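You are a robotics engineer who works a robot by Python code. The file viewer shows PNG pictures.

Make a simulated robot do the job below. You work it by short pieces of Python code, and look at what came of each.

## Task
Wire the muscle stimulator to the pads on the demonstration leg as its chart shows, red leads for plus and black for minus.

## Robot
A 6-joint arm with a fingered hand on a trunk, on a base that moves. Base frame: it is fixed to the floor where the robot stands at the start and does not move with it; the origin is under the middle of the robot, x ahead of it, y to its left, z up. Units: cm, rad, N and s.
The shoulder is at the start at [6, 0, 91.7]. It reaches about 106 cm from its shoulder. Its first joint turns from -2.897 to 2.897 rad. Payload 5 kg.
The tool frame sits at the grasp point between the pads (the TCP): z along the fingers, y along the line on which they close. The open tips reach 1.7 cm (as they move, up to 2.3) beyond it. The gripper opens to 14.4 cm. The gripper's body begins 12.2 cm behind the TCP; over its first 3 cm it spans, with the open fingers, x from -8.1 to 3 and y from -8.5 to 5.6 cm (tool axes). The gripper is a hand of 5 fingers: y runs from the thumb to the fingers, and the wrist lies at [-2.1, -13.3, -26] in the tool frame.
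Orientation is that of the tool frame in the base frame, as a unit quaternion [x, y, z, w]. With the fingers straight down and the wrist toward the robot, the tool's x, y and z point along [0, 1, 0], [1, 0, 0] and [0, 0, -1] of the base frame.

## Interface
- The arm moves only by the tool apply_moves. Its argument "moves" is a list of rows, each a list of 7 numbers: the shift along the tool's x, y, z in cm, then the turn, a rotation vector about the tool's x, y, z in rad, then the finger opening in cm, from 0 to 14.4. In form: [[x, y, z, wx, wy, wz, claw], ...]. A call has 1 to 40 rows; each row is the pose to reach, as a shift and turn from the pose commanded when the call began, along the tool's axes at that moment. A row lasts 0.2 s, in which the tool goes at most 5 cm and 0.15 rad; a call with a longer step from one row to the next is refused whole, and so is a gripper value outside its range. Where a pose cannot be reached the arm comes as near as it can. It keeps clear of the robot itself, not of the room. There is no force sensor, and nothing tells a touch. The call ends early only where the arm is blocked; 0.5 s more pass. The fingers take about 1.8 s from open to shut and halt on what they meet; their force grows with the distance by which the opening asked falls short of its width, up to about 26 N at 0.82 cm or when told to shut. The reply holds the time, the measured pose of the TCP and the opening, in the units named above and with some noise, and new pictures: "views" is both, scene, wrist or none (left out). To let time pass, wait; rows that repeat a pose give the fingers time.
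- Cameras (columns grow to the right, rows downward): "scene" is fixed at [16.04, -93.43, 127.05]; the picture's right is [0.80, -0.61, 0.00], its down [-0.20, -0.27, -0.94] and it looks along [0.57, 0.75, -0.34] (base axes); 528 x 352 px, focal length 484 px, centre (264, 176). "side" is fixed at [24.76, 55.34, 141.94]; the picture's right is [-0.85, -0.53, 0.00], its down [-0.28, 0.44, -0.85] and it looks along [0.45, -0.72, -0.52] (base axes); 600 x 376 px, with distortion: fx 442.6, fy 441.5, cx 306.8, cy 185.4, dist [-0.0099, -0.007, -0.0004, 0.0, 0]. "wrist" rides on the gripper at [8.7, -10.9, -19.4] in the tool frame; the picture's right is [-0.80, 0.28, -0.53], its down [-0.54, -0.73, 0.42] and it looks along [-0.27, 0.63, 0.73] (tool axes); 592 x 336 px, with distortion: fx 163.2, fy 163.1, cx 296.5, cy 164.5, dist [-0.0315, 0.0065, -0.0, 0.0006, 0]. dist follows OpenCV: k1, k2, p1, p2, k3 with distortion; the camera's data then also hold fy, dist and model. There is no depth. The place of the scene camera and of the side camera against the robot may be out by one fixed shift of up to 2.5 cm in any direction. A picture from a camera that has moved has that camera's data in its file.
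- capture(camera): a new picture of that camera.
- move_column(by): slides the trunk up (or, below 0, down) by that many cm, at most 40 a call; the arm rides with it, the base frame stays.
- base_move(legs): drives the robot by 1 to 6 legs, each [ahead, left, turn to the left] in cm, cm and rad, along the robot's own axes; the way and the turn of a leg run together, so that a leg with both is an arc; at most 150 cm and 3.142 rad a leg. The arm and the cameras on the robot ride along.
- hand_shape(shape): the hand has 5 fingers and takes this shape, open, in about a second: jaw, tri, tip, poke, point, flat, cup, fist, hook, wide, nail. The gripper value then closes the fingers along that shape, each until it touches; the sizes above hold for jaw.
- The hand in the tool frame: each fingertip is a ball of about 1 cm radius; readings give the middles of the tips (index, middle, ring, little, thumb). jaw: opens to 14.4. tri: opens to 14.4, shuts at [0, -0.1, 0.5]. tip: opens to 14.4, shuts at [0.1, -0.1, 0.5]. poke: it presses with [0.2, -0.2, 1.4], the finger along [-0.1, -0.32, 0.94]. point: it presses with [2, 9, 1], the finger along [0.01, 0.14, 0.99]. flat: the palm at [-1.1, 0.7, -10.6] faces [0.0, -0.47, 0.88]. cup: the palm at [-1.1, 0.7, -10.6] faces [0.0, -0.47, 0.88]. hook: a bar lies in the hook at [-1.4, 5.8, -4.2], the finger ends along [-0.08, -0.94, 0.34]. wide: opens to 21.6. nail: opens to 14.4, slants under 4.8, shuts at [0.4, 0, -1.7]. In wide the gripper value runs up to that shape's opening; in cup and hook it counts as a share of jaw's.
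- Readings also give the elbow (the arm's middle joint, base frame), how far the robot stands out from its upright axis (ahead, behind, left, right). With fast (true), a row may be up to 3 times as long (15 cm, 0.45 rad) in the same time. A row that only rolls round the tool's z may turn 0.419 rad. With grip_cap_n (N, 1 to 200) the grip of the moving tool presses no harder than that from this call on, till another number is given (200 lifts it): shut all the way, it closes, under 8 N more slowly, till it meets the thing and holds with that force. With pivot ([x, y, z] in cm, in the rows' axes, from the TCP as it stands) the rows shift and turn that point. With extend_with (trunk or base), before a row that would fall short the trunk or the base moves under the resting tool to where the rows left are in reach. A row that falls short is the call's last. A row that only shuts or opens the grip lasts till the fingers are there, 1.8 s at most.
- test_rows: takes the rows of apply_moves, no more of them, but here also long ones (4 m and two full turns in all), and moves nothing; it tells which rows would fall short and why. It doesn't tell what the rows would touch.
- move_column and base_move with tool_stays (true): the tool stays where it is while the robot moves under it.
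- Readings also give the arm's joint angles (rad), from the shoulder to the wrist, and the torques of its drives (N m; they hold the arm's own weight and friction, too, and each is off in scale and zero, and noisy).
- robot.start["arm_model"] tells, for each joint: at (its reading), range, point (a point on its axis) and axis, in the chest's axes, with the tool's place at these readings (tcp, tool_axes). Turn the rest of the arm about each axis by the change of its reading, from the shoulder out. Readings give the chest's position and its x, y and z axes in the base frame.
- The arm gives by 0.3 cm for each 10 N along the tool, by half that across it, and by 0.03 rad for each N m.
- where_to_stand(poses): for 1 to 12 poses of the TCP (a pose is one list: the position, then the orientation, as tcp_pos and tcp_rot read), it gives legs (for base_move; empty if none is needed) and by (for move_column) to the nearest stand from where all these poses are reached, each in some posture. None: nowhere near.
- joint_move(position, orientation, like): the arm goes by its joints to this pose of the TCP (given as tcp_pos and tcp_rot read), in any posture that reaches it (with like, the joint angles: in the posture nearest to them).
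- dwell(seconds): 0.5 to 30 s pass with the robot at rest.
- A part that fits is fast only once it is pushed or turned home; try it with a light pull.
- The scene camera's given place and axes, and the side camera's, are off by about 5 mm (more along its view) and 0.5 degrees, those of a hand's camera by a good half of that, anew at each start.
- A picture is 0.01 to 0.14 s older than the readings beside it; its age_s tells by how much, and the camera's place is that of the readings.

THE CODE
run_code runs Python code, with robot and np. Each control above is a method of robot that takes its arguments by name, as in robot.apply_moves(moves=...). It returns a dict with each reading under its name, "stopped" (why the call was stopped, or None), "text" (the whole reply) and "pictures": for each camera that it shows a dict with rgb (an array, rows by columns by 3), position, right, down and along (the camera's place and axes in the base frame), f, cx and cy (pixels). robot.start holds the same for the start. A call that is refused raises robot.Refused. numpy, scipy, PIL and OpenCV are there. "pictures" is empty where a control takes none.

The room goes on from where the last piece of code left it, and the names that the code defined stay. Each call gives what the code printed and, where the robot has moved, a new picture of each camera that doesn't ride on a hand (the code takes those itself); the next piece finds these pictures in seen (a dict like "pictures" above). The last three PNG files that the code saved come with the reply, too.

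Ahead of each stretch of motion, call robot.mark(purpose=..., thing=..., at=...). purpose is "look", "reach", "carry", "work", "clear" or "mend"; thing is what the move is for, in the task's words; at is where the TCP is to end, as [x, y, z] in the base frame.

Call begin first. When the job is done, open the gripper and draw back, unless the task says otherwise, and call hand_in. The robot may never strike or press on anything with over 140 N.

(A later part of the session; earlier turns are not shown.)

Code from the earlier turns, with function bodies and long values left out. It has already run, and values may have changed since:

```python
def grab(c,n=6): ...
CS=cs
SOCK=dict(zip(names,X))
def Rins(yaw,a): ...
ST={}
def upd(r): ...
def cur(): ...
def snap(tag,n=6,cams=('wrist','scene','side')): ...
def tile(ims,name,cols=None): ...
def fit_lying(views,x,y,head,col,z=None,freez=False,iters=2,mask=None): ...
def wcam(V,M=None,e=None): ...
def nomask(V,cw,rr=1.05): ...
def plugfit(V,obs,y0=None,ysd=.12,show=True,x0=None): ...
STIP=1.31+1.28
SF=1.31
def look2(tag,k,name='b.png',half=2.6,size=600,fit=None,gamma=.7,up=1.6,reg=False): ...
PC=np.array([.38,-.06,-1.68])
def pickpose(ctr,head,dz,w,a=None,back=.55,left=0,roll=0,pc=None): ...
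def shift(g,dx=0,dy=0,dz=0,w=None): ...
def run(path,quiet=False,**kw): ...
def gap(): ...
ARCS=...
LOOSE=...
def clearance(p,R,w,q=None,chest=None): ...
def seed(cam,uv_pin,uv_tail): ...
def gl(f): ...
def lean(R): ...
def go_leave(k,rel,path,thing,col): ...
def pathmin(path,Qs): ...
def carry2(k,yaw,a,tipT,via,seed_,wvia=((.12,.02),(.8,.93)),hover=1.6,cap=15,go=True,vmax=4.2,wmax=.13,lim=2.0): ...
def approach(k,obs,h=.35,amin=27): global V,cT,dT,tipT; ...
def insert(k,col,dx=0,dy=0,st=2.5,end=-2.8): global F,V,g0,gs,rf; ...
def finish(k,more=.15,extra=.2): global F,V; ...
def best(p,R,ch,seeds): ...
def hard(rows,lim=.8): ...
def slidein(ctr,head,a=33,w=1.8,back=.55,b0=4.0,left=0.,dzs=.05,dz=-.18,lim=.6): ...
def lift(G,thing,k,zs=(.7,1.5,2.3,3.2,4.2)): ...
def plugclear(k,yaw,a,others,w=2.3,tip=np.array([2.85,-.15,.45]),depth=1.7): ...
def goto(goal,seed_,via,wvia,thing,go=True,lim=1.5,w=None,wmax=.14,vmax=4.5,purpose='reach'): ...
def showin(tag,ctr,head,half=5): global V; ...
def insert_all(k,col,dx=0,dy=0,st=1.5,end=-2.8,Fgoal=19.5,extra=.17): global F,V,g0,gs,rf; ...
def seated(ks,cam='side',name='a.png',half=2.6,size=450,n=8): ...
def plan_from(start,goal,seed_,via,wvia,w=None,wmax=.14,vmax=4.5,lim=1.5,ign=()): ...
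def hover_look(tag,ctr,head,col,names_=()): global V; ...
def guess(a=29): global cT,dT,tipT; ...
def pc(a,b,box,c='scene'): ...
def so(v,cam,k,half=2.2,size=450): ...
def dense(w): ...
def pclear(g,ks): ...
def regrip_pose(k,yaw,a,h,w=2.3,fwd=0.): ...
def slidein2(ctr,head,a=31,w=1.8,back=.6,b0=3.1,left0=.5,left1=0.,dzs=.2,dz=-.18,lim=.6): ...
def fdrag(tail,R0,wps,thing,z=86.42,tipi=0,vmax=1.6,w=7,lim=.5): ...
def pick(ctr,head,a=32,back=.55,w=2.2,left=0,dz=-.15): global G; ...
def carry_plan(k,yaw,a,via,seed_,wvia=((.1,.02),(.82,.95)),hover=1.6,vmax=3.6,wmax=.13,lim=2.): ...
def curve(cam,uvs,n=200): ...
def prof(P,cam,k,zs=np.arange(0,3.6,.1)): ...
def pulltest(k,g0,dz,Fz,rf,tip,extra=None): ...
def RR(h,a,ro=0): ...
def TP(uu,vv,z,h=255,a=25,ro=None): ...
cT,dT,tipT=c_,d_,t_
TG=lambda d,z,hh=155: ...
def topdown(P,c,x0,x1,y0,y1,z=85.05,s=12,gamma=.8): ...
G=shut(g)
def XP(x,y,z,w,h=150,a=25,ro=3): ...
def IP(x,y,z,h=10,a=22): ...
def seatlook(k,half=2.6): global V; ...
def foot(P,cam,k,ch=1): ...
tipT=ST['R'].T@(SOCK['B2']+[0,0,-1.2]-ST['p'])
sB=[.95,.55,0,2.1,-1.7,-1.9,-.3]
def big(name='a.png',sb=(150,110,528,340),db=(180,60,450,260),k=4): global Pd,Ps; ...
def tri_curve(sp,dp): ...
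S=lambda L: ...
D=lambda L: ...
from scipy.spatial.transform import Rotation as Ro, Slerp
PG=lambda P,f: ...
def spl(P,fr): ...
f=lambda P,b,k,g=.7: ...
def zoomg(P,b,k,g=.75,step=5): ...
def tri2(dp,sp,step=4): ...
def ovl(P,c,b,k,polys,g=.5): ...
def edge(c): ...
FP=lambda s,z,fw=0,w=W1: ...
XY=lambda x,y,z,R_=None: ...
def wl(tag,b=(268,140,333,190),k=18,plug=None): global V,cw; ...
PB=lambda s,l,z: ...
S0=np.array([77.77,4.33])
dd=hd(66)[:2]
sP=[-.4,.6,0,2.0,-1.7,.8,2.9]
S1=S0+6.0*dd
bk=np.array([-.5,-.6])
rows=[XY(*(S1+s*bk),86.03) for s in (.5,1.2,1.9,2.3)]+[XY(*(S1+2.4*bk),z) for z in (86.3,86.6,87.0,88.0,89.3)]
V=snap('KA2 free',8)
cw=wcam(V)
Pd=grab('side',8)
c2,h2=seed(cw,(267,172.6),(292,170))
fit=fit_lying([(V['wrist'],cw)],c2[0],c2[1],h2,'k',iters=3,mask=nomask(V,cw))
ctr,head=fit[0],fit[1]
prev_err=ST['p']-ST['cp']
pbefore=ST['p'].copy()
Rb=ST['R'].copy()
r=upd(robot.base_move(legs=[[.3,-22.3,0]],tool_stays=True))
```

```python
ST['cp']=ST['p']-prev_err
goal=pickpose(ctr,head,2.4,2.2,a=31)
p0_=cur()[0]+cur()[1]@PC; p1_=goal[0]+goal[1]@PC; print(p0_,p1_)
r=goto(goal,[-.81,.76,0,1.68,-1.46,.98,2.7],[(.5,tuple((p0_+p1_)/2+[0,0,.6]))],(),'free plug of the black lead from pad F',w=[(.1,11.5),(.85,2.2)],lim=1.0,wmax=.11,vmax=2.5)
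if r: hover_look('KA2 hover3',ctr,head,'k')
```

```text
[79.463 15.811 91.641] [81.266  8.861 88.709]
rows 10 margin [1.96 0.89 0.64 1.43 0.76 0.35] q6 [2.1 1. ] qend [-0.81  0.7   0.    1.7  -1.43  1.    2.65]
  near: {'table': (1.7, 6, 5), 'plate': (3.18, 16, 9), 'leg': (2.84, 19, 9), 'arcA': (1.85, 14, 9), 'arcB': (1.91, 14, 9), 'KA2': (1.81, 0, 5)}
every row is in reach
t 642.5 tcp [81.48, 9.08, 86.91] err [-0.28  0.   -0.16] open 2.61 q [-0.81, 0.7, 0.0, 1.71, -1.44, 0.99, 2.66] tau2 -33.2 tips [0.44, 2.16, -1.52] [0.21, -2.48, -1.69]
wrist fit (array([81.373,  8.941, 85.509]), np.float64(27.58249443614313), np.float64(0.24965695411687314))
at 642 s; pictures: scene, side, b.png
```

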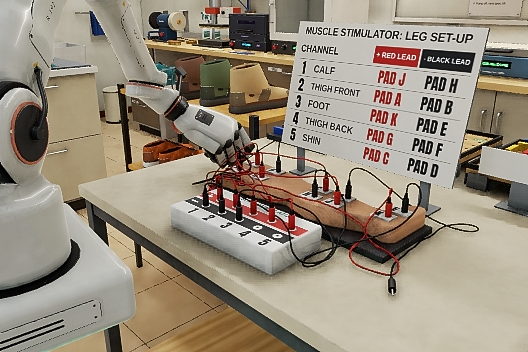

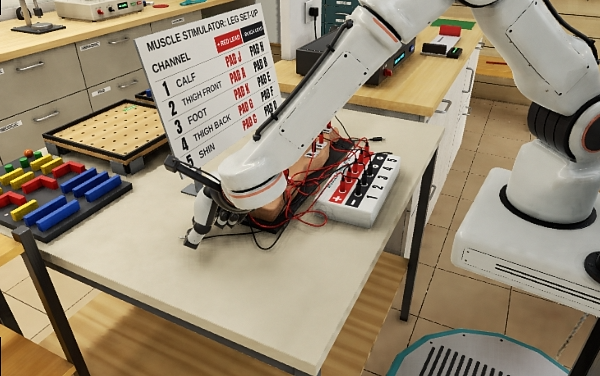

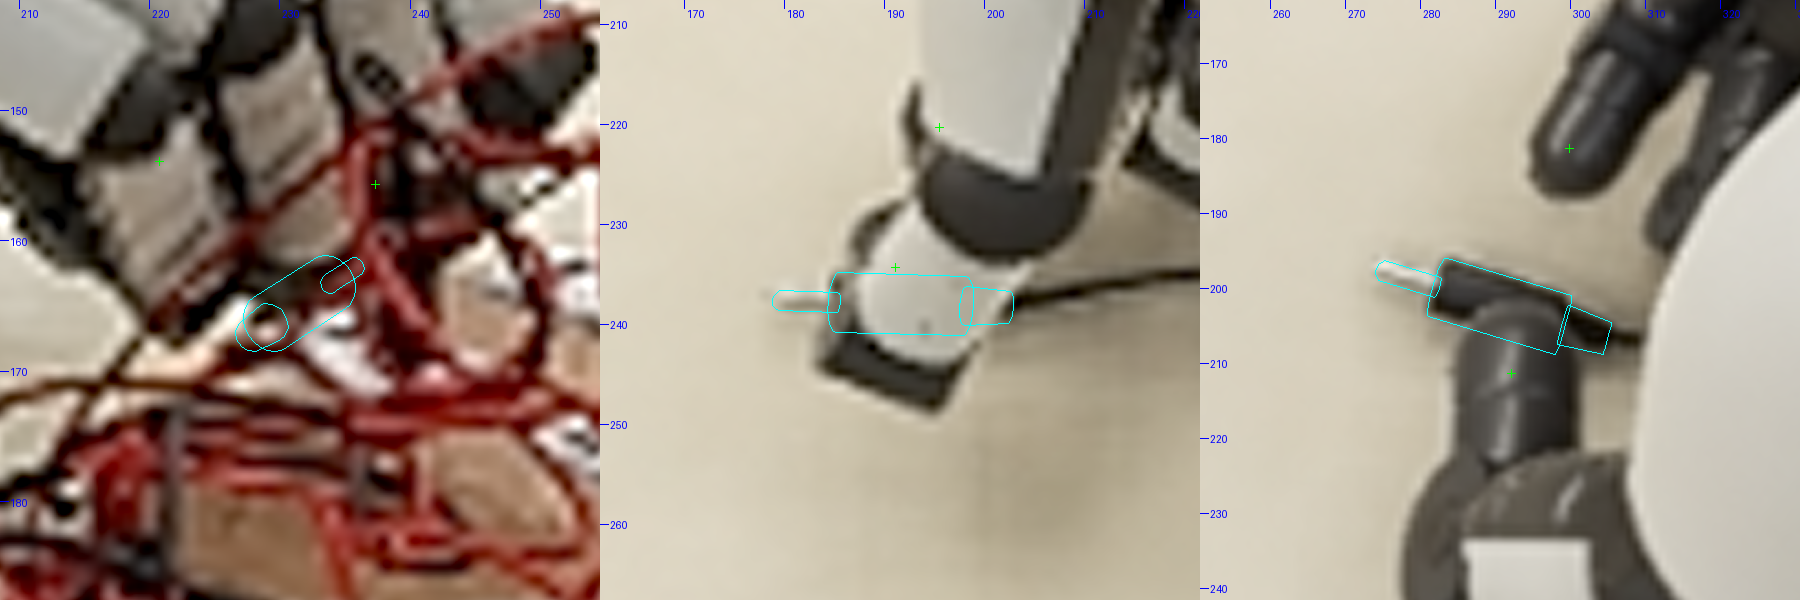

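```python
ctr=np.array([81.68,9.1,85.5]); head=29.5
ok=pick(ctr,head,a=31,back=.62,dz=-.08); print(ok,gap())
if ok: lift(G,'black plug of pad F to channel 4 minus','B4')
showin('KA2 up',ST['p']+ST['R']@np.array([.58,-.15,-.82]),head)
```

```text
down [86.153 86.23 ] F [0.  0.5 0.1]
shut [86.166 86.261] F [ 1.1  0.5 -0.2] gap 2.72 [ 0.45  1.12 -1.62] [ 0.37 -1.6  -1.79] 0.42
True 2.72
t 647.5 tcp [81.52, 8.94, 88.77] err [-0.26 -0.07 -0.02] open 0.25 q [-0.81, 0.67, 0.0, 1.71, -1.42, 1.01, 2.61] tau2 -32.2 tips [0.55, 1.14, -1.55] [0.31, -1.5, -1.72]
gap 2.6399999999999997
at 647 s; pictures: scene, side, b.png
```

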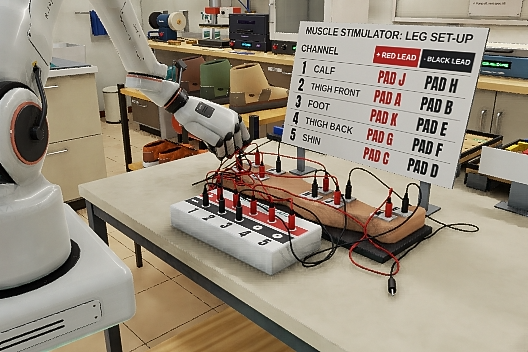

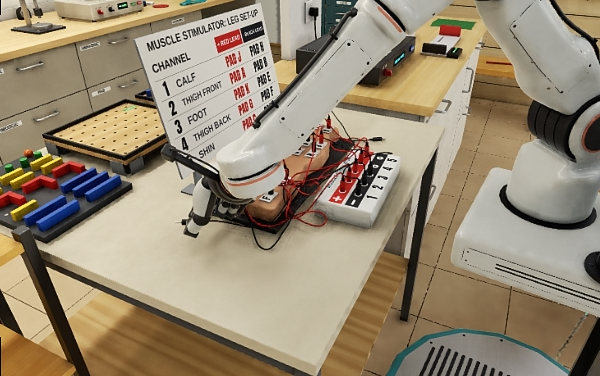

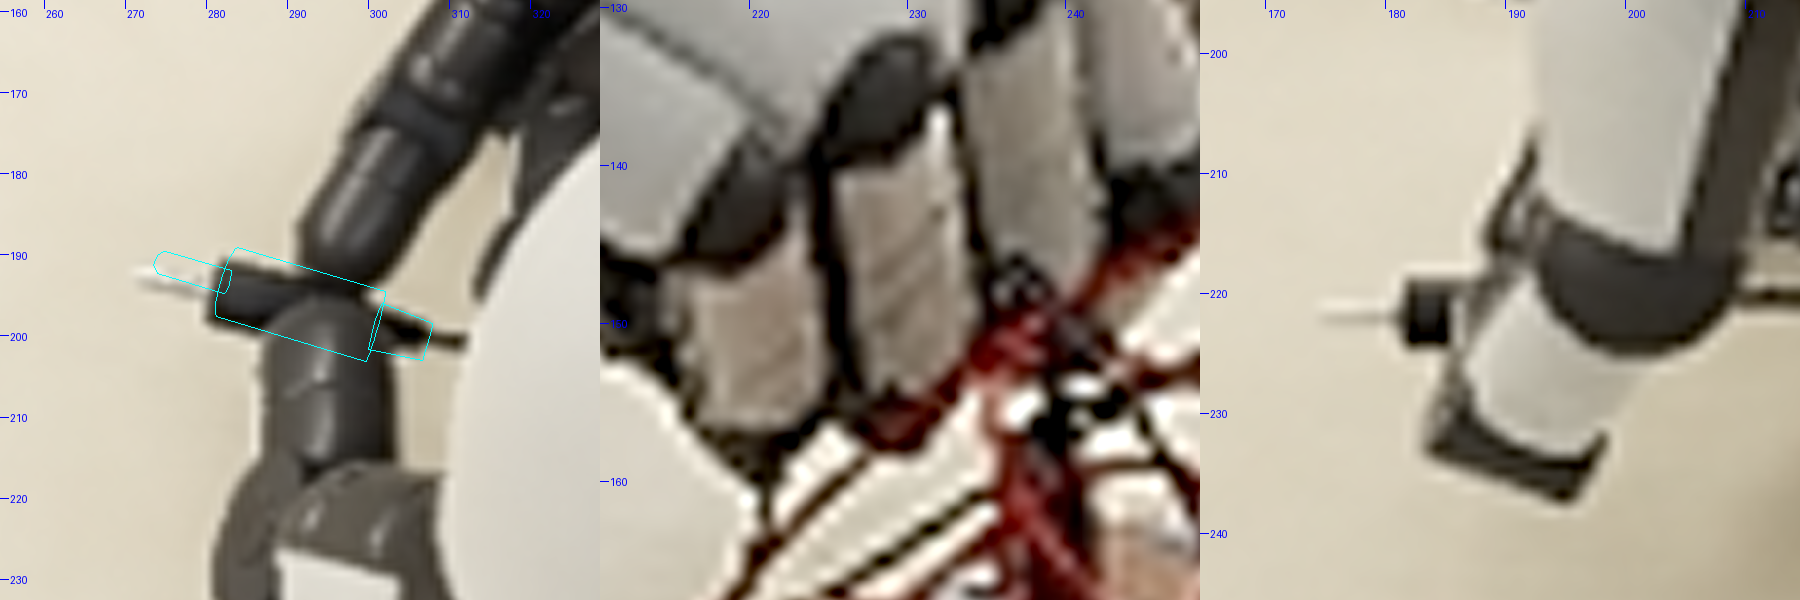

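```python
LOOSE.pop('KA2',None); guess(25); cT=np.array([.68,-.22,-.74]); tipT=cT+STIP*dT
for yaw in (28,32,36,40):
    print(yaw,{k:round(v_,2) for k,v_ in plugclear('B4',yaw,25,['B3','R3','R4','R5','B2']).items()})
sav=dict(ARCS)
for k_ in ('R3','R4','R5','B1','R2','B3'): ARCS.pop(k_)
sB4=[.8,.4,0,2.33,-1.6,-1.75,-.4]
for via in ([(.12,(81,6.5,96)),(.3,(80,-2,104)),(.5,(76.5,-13,107)),(.68,(69,-23,105)),(.85,(61.5,-30,100))],):
  for wv,wm in ((((.1,.02),(.8,.95)),.13),(((.08,.02),(.75,.95)),.12)):
    path=carry_plan('B4',32,25,via,sB4,wvia=wv,wmax=wm,lim=1.3)
    if path: break
ARCS.update(sav)
if path:
    PP=np.array([p_+R_@cT for p_,R_,_ in path]); TT=np.array([p_+R_@(cT-2.2*dT) for p_,R_,_ in path])
    print(np.c_[PP,np.linalg.norm(TT-[68,-11,91],axis=1),[R_@dT for _,R_,_ in path]].round(1))
```

```text
28 {'B3': np.float64(1.46), 'R3': np.float64(4.14), 'R4': np.float64(2.78), 'R5': np.float64(2.28), 'B2': np.float64(5.18)}
32 {'B3': np.float64(1.62), 'R3': np.float64(4.31), 'R4': np.float64(2.64), 'R5': np.float64(1.94), 'B2': np.float64(5.52)}
36 {'B3': np.float64(1.78), 'R3': np.float64(4.47), 'R4': np.float64(2.51), 'R5': np.float64(1.59), 'B2': np.float64(5.84)}
40 {'B3': np.float64(1.95), 'R3': np.float64(4.63), 'R4': np.float64(2.37), 'R5': np.float64(1.22), 'B2': np.float64(6.12)}
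rows 32 margin [2.06 1.34 0.16 1.25 1.14 0.42] q6 [ 0.99 -1.72] qend [ 0.8   0.38  0.    2.35 -1.61 -1.72 -0.4 ]
  near: {'stim': (3.79, 0, 31), 'leg': (2.75, 16, 0), 'plugR4': (2.82, 6, 31), 'plugR5': (2.76, 8, 31), 'plugB3': (2.57, 0, 31), 'arcA': (1.83, 14, 0), 'arcB': (2.5, 16, 0)}
at depth {'stim': (0.6, 0), 'plugR4': (2.5, 6), 'plugR5': (1.9, 8), 'plugB3': (1.4, 0)}
every row is in reach
[[ 81.8   8.7  91.2  22.    0.9   0.5   0.1]
 [ 81.5   7.4  93.9  20.9   0.8   0.6   0.1]
 [ 81.3   6.2  95.6  20.1   0.7   0.7   0. ]
 [ 81.1   5.1  96.9  19.5   0.6   0.8   0. ]
 [ 80.9   4.   98.1  19.    0.5   0.8  -0. ]
 [ 80.7   2.9  99.1  18.7   0.4   0.9  -0.1]
 [ 80.5   1.7 100.1  18.4   0.3   0.9  -0.1]
 [ 80.3   0.5 101.1  18.3   0.2   1.   -0.2]
 [ 80.   -0.7 101.9  18.3   0.1   1.   -0.2]
 [ 79.7  -1.9 102.7  18.3   0.    1.   -0.3]
 [ 79.4  -3.2 103.2  18.2  -0.1   0.9  -0.3]
 [ 79.   -4.5 103.7  18.2  -0.2   0.9  -0.4]
 [ 78.6  -5.9 104.1  18.3  -0.2   0.9  -0.4]
 [ 78.3  -7.2 104.5  18.3  -0.3   0.8  -0.5]
 [ 77.8  -8.6 104.8  18.4  -0.4   0.8  -0.6]
 [ 77.4  -9.9 105.1  18.6  -0.4   0.7  -0.6]
 [ 76.9 -11.3 105.3  18.7  -0.4   0.6  -0.7]
 [ 76.3 -12.7 105.5  18.8  -0.5   0.5  -0.7]
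 [ 75.6 -14.  105.5  18.8  -0.5   0.4  -0.8]
 [ 74.8 -15.4 105.4  18.7  -0.5   0.3  -0.8]
 [ 73.9 -16.9 105.2  18.7  -0.5   0.2  -0.9]
 [ 72.9 -18.3 105.   18.6  -0.4   0.1  -0.9]
 [ 71.9 -19.8 104.7  18.7  -0.4   0.1  -0.9]
 [ 70.8 -21.3 104.3  18.8  -0.3  -0.   -0.9]
 [ 69.6 -22.7 103.9  19.   -0.3  -0.1  -1. ]
 [ 68.4 -24.1 103.2  19.2  -0.2  -0.2  -1. ]
 [ 66.9 -25.5 102.4  19.5  -0.1  -0.2  -1. ]
 [ 65.1 -27.2 101.2  20.2  -0.   -0.2  -1. ]
 [ 63.  -29.2  99.3  21.3   0.   -0.1  -1. ]
 [ 61.3 -30.6  96.6  22.    0.   -0.1  -1. ]
 [ 60.6 -31.2  94.5  22.3   0.   -0.   -1. ]
 [ 60.3 -31.5  93.7  22.4   0.    0.   -1. ]]
at 647 s; pictures: scene, side
```

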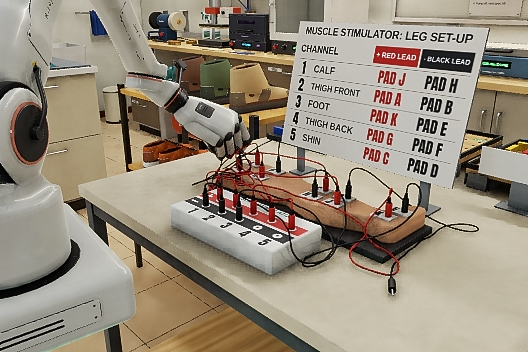

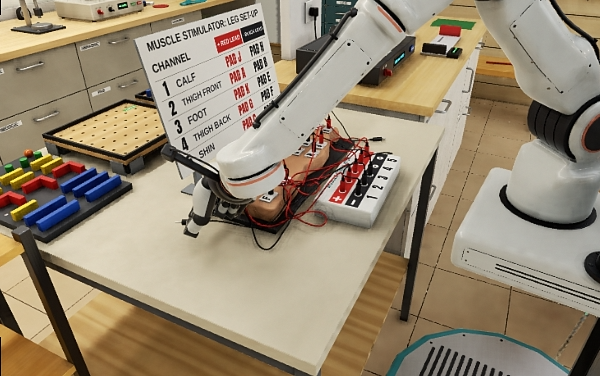

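```python
sav=dict(ARCS)
for k_ in ('R3','R4','R5','B1','R2','B3'): ARCS.pop(k_)
for via,wv in (([(.15,(80,8,96)),(.38,(76,4,102)),(.58,(70.5,-6,106)),(.74,(66.5,-18,105.5)),(.88,(61.5,-29.5,100))],((.08,.03),(.45,.6),(.72,.93))),):
  for wm in (.13,.12):
    path=carry_plan('B4',32,25,via,sB4,wvia=wv,wmax=wm,lim=1.3)
    if path: break
ARCS.update(sav)
if path:
    PP=np.array([p_+R_@cT for p_,R_,_ in path]); TT=np.array([p_+R_@(cT-2.2*dT) for p_,R_,_ in path])
    print(np.c_[PP,np.linalg.norm(TT-[68,-11,91],axis=1),[R_@dT for _,R_,_ in path]].round(1))
```

```text
rows 37 margin [2.06 1.42 0.17 1.25 1.14 0.43] q6 [ 0.98 -1.72] qend [ 0.8   0.38  0.    2.35 -1.61 -1.72 -0.4 ]
  near: {'stim': (3.79, 0, 36), 'leg': (2.89, 16, 0), 'plugR4': (2.82, 6, 36), 'plugR5': (2.76, 8, 36), 'plugB3': (2.57, 0, 36), 'arcA': (1.93, 14, 0), 'arcB': (2.57, 16, 0)}
at depth {'stim': (0.6, 0), 'plugR4': (2.5, 6), 'plugR5': (1.9, 8), 'plugB3': (1.4, 0)}
every row is in reach
[[ 81.6   9.2  90.7  22.3   0.8   0.5   0.1]
 [ 81.2   9.   92.2  21.9   0.8   0.6   0.1]
 [ 80.8   8.8  93.2  21.6   0.7   0.7   0. ]
 [ 80.5   8.6  94.1  21.3   0.6   0.8  -0. ]
 [ 80.1   8.4  94.8  21.1   0.5   0.9  -0.1]
 [ 79.8   8.2  95.4  20.9   0.4   0.9  -0.1]
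 [ 79.4   7.9  95.9  20.7   0.3   0.9  -0.1]
 [ 79.1   7.6  96.5  20.5   0.2   1.   -0.2]
 [ 78.7   7.2  97.   20.3   0.1   1.   -0.2]
 [ 78.4   6.9  97.4  20.2  -0.    1.   -0.3]
 [ 78.    6.5  97.9  20.1  -0.2   0.9  -0.3]
 [ 77.7   6.1  98.4  20.   -0.3   0.9  -0.4]
 [ 77.3   5.7  98.9  20.   -0.3   0.9  -0.4]
 [ 77.    5.3  99.3  19.9  -0.4   0.8  -0.4]
 [ 76.7   4.9  99.8  19.9  -0.5   0.7  -0.5]
 [ 76.3   4.3 100.2  19.8  -0.5   0.6  -0.5]
 [ 76.    3.8 100.7  19.7  -0.6   0.6  -0.6]
 [ 75.6   3.1 101.1  19.5  -0.6   0.5  -0.6]
 [ 75.2   2.3 101.5  19.3  -0.6   0.4  -0.7]
 [ 74.7   1.4 102.   19.   -0.6   0.3  -0.7]
 [ 74.2   0.4 102.4  18.7  -0.6   0.2  -0.8]
 [ 73.7  -0.7 102.9  18.3  -0.5   0.1  -0.8]
 [ 73.1  -1.9 103.4  18.   -0.5   0.   -0.9]
 [ 72.5  -3.2 103.9  17.6  -0.4  -0.   -0.9]
 [ 71.8  -4.7 104.3  17.3  -0.4  -0.1  -0.9]
 [ 71.1  -6.3 104.7  16.9  -0.3  -0.1  -0.9]
 [ 70.4  -8.1 104.9  16.6  -0.2  -0.2  -1. ]
 [ 69.7 -10.3 105.   16.2  -0.1  -0.2  -1. ]
 [ 68.8 -13.1 104.9  16.1   0.   -0.2  -1. ]
 [ 67.6 -16.4 104.5  16.4   0.1  -0.2  -1. ]
 [ 66.4 -19.5 103.6  16.9   0.1  -0.2  -1. ]
 [ 65.1 -22.6 102.4  17.8   0.1  -0.2  -1. ]
 [ 63.8 -25.5 100.9  19.1   0.1  -0.2  -1. ]
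 [ 62.6 -28.2  99.1  20.5   0.   -0.1  -1. ]
 [ 61.3 -30.2  96.5  21.6   0.   -0.1  -1. ]
 [ 60.6 -31.1  94.5  22.2   0.   -0.   -1. ]
 [ 60.3 -31.5  93.7  22.4   0.    0.   -1. ]]
at 647 s; pictures: scene, side
```

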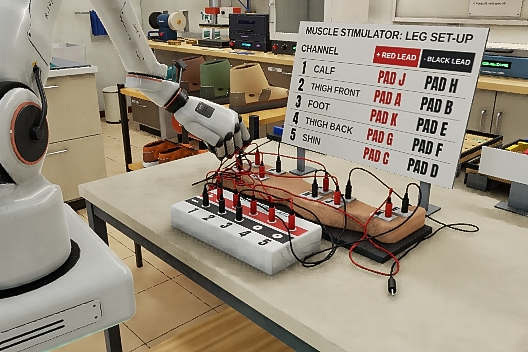

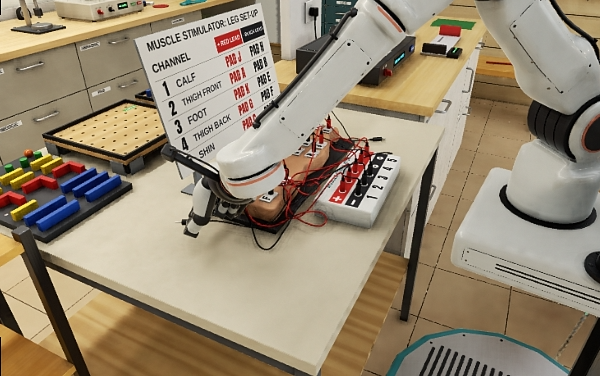

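```python
rfree=ST['r']
r=run(path[:29],grip_cap_n=20); rest=path[29:]; print(gap())
big(sb=(150,70,400,290),db=(200,70,430,260),k=5)
V=snap('KA2 top',6); cw=wcam(V); zoomg(V['wrist'],(220,120,380,260),7).save('c.png')
```

```text
t 654.3 tcp [69.27, -12.46, 105.01] err [-0.09 -0.23 -0.  ] open 0.17 q [0.15, 0.0, 0.0, 2.29, -1.59, -1.38, -0.01] tau2 -16.7 tips [0.52, 0.99, -1.53] [0.32, -1.53, -1.66]
2.52
at 654 s; pictures: scene, side, a.png, b.png, c.png
```

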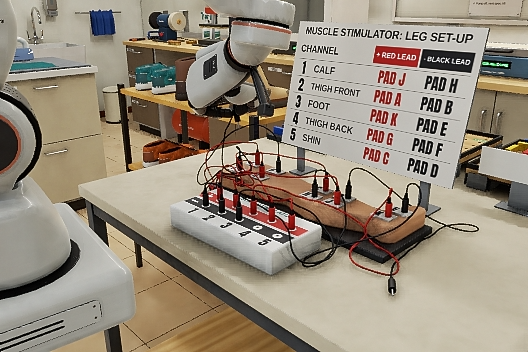

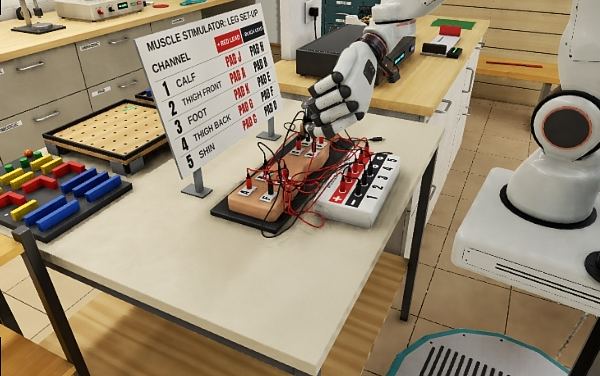

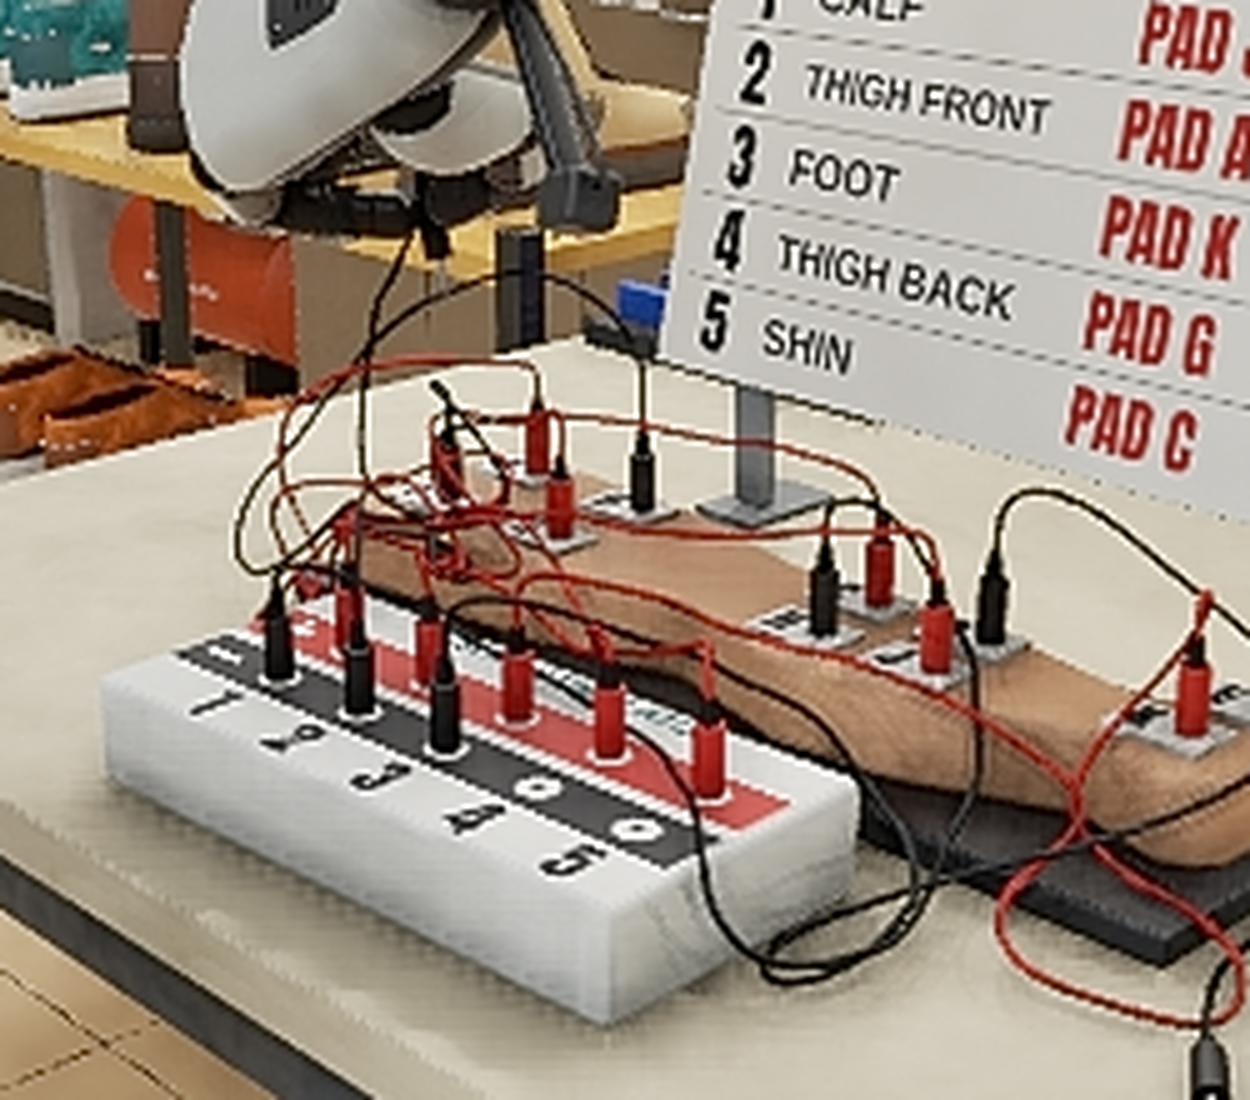

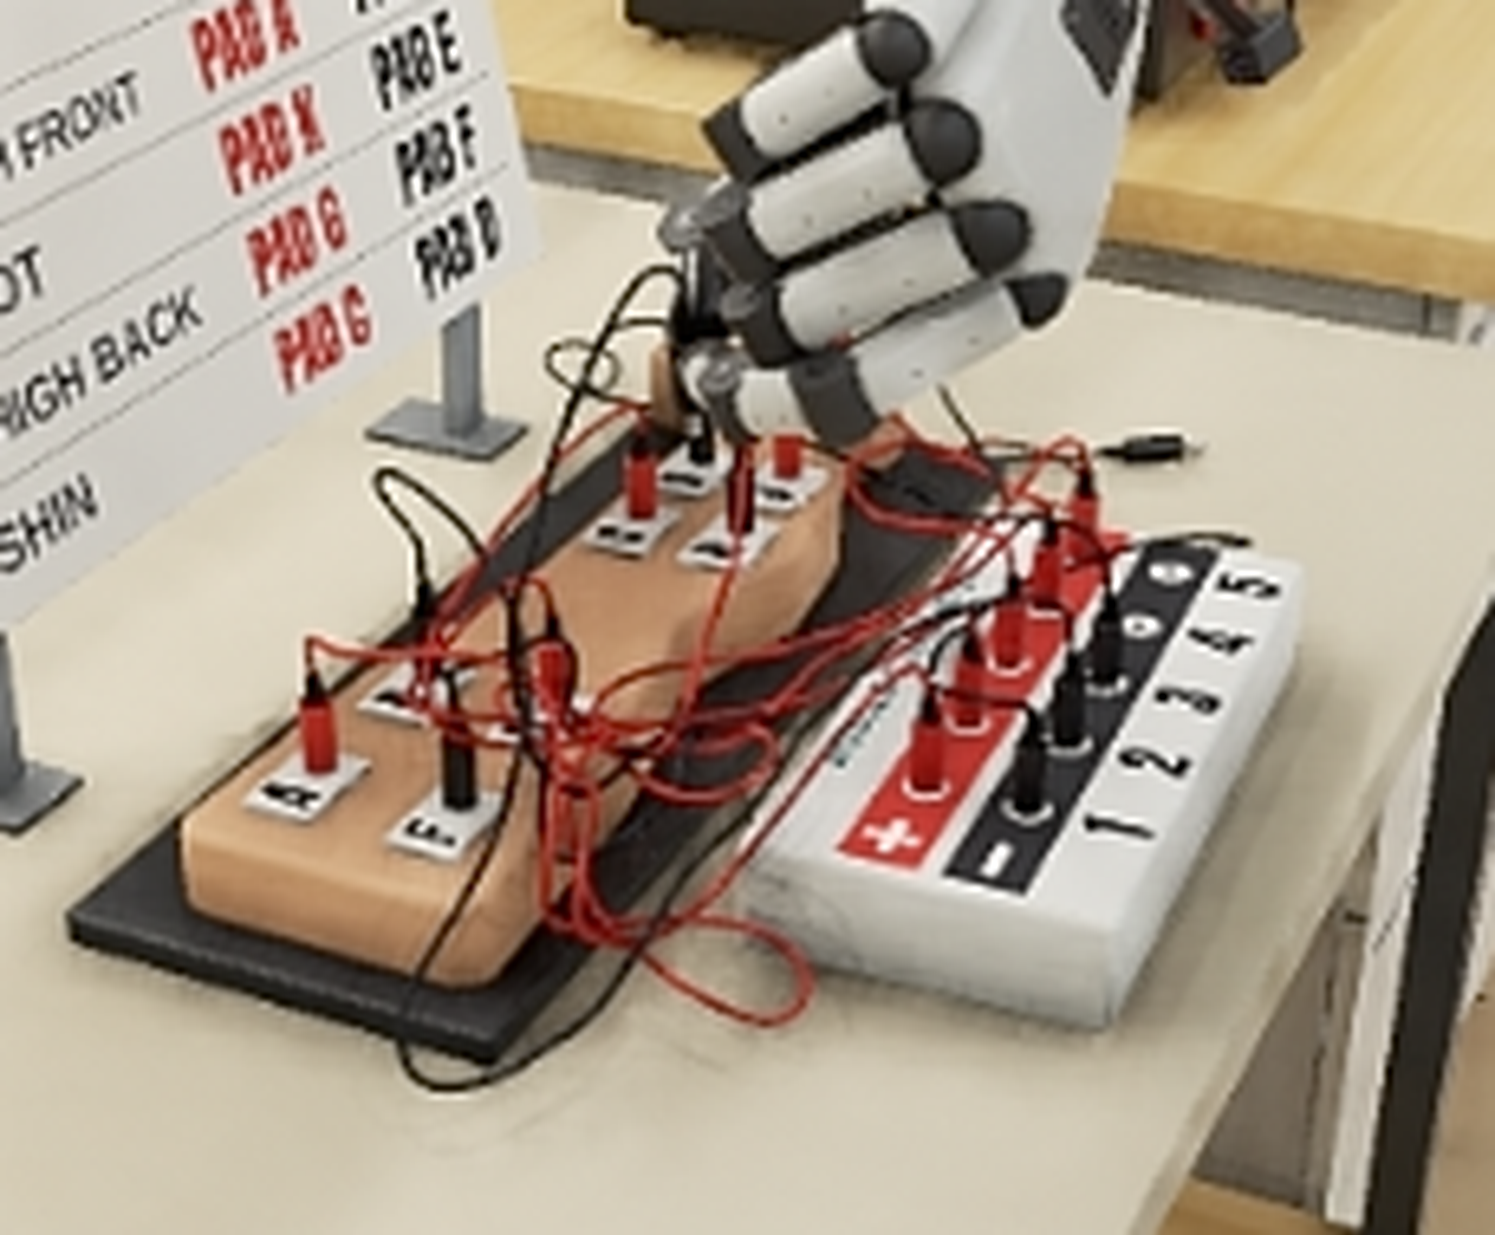

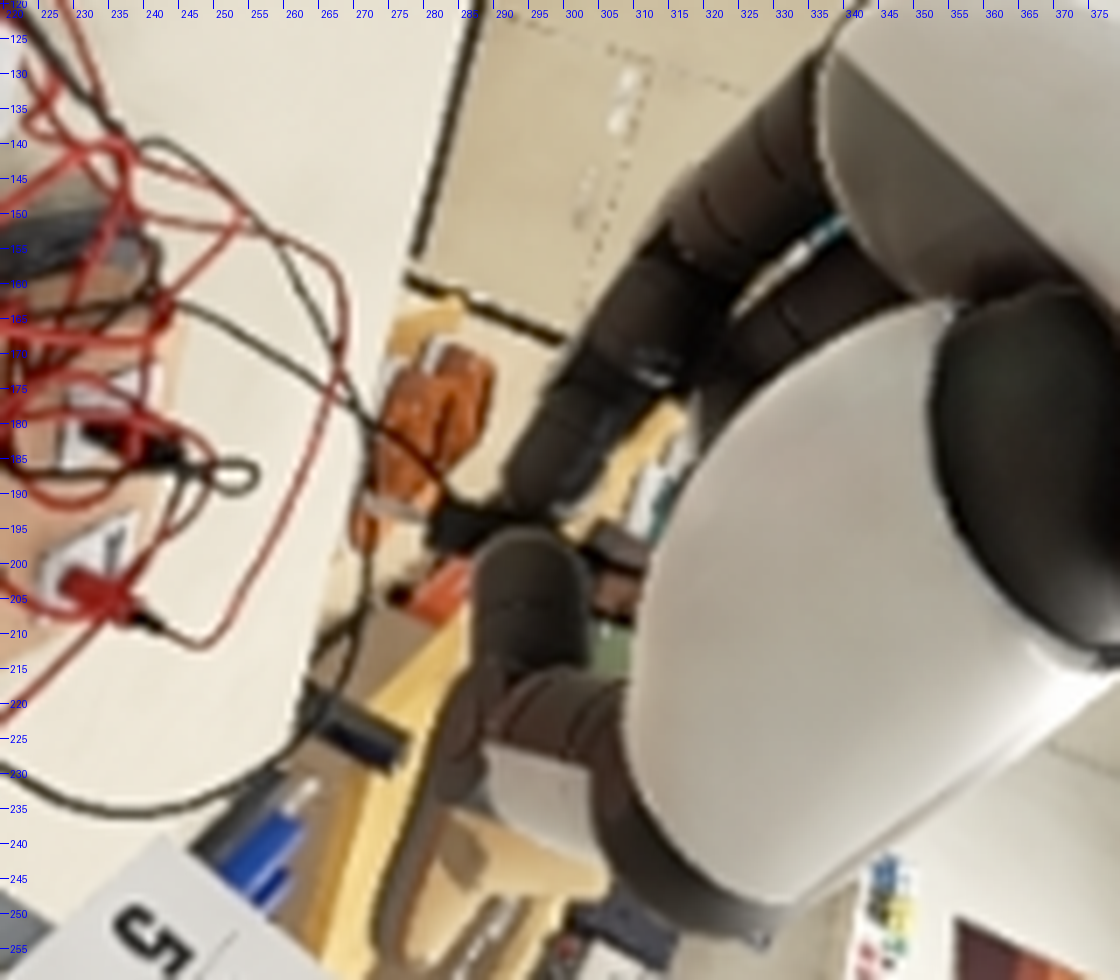

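```python
r=run(rest[:5],grip_cap_n=22); rest=rest[5:]; print(gap())
big(sb=(150,90,400,290),db=(220,90,430,260),k=5)
V=snap('KA2 mid',6); cw=wcam(V); zoomg(V['wrist'],(220,120,380,260),7).save('c.png')
```

```text
t 655.9 tcp [63.33, -27.66, 99.54] err [ 0.1  -0.26  0.21] open 0.09 q [0.65, 0.14, 0.0, 2.39, -1.61, -1.65, -0.32] tau2 -17.0 tips [1.08, 0.99, -1.53] [0.32, -1.53, -1.66]
2.52
at 656 s; pictures: scene, side, a.png, b.png, c.png
```

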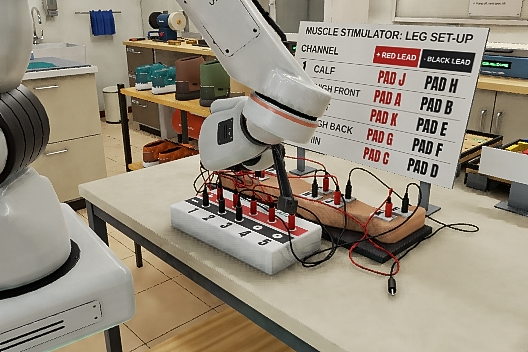

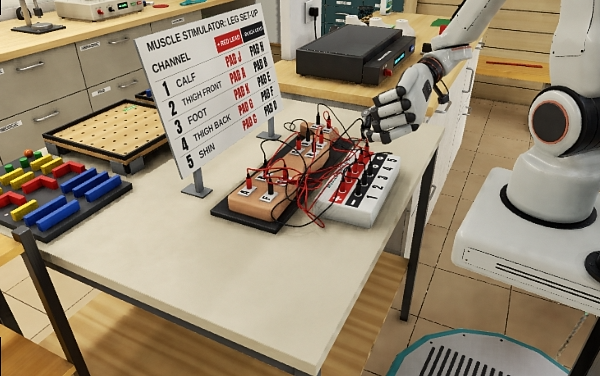

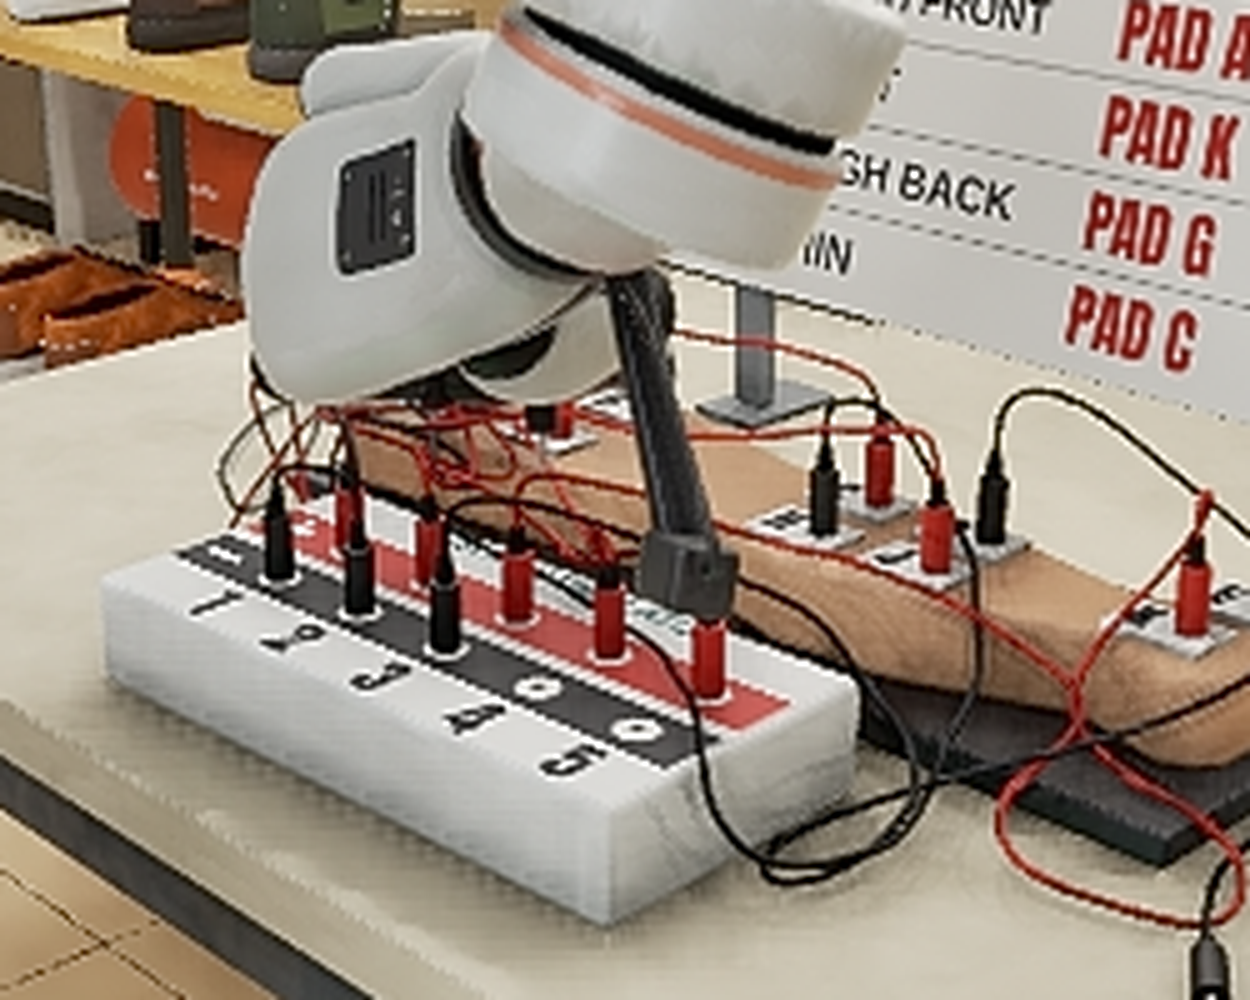

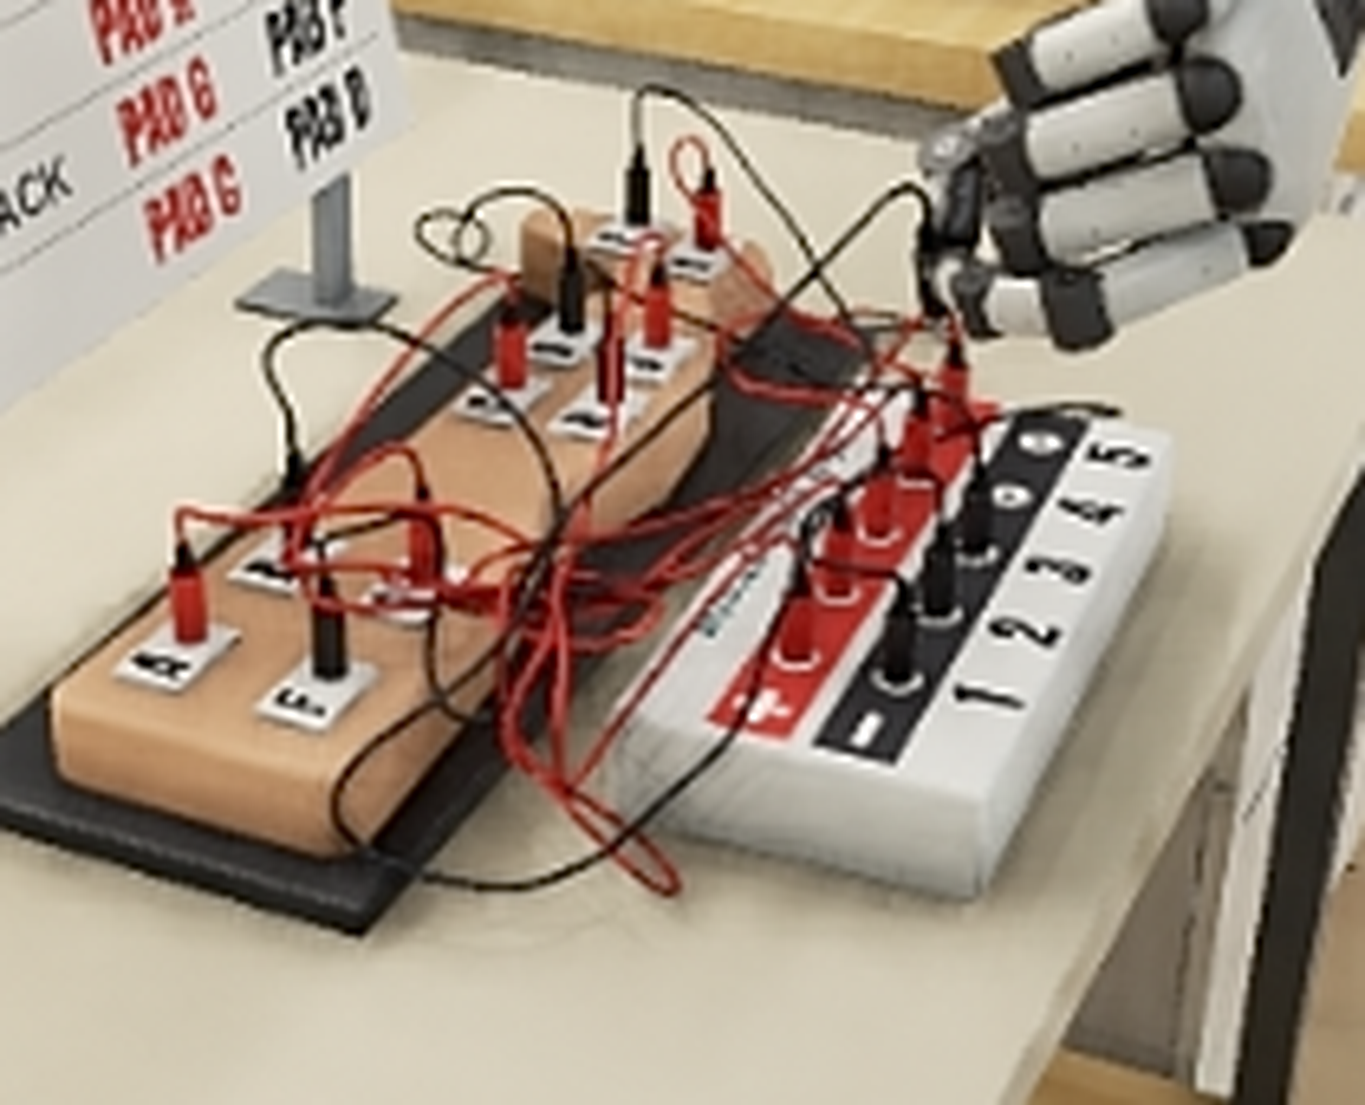

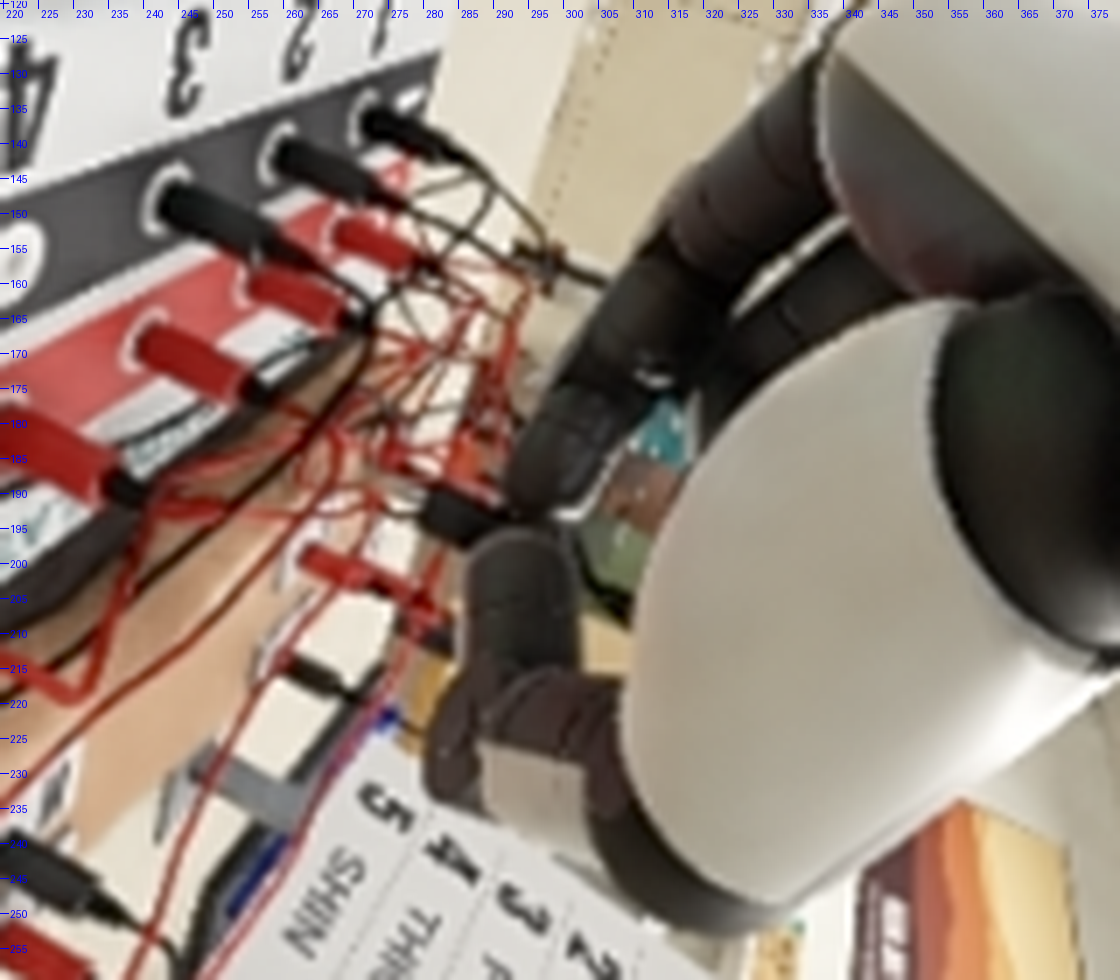

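```python
rest2=[rest[0],rest[1],shift(rest[2],dz=.3)]
r=run(rest2,grip_cap_n=14); print(gap())
V=look2('B4 hover','B4',fit=(cT,dT),up=2.4,half=3.4,reg=True)
```

```text
t 658.1 tcp [61.13, -31.21, 94.48] err [ 0.13 -0.43  0.17] open 0.17 q [0.79, 0.37, 0.0, 2.34, -1.61, -1.73, -0.39] tau2 -20.2 tips [0.43, 0.95, -1.51] [0.41, -1.55, -1.68]
2.5
e [-0.105  0.092 -0.087  0.001  0.001 -0.002] {'B4': [-0.1, 0.2], 'B5': [0.0, -0.3]}
tip - socket by last fit [ 0.039 -0.367  1.99 ]
at 658 s; pictures: scene, side, b.png
```

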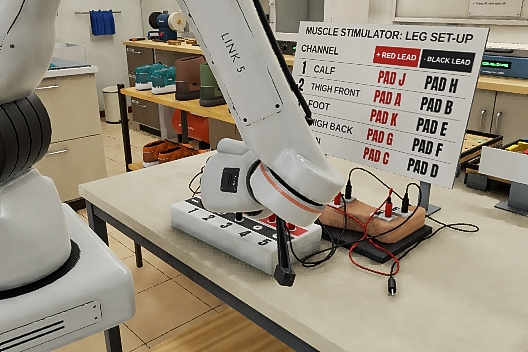

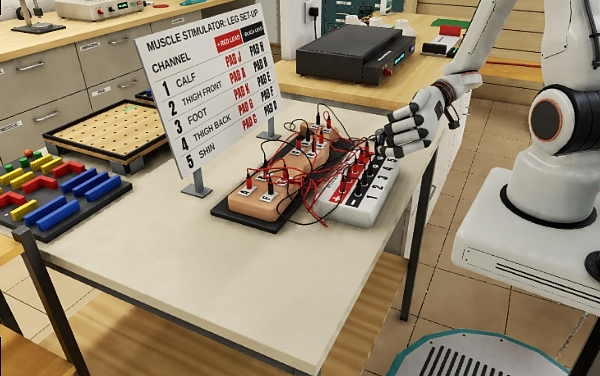

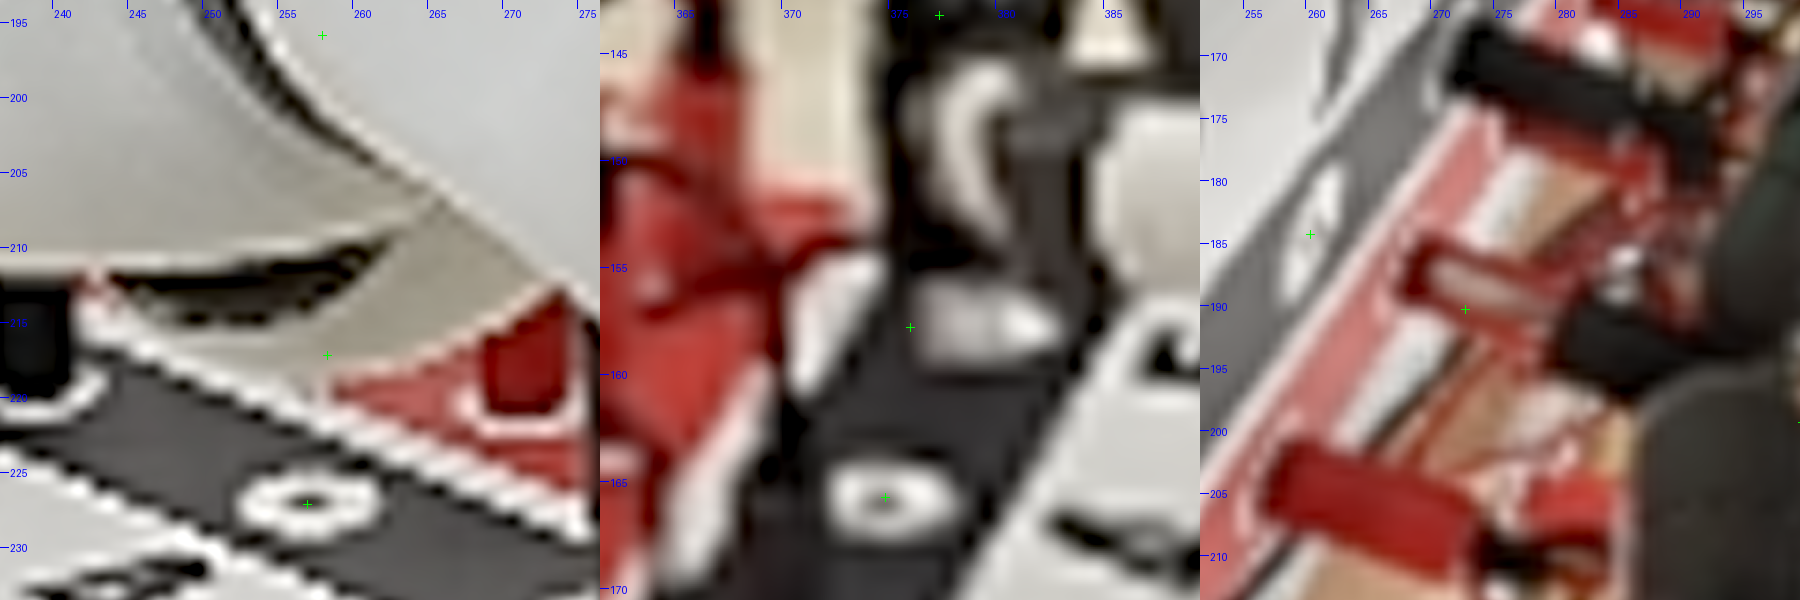

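```python
cw=wcam(V)
Pd=grab('side',20)
tile([zoomg(V['wrist'],(262,175,316,215),17,.55).resize((918,680)),zoomg(Pd,(360,130,395,170),17,.5).resize((595,680))],'a.png') if False else None
zoomg(V['wrist'],(262,175,316,215),22,.55).save('a.png'); zoomg(Pd,(355,125,395,172),22,.5).save('b.png')
obs=[('wrist',STIP,(270.1,187.0),.5),('wrist',SF,(279.9,191.2),.6),('side',STIP,(376.7,158.8),.8),('side',SF,(376.9,154.7),1.0)]
_=plugfit(V,obs)
```

```text
centre [ 1.093 -0.245 -0.69 ] a 20.9 side 3.9 tip tool [ 3.507 -0.068  0.232] res [ 0.5  0.5  1.1  0.7 -1.2 -0.1  0.7  0.9  0.4 -0. ] 
  world tip [ 59.999 -31.882  91.119] dir [-0.094  0.012 -0.996]
at 658 s; pictures: a.png, b.png
```

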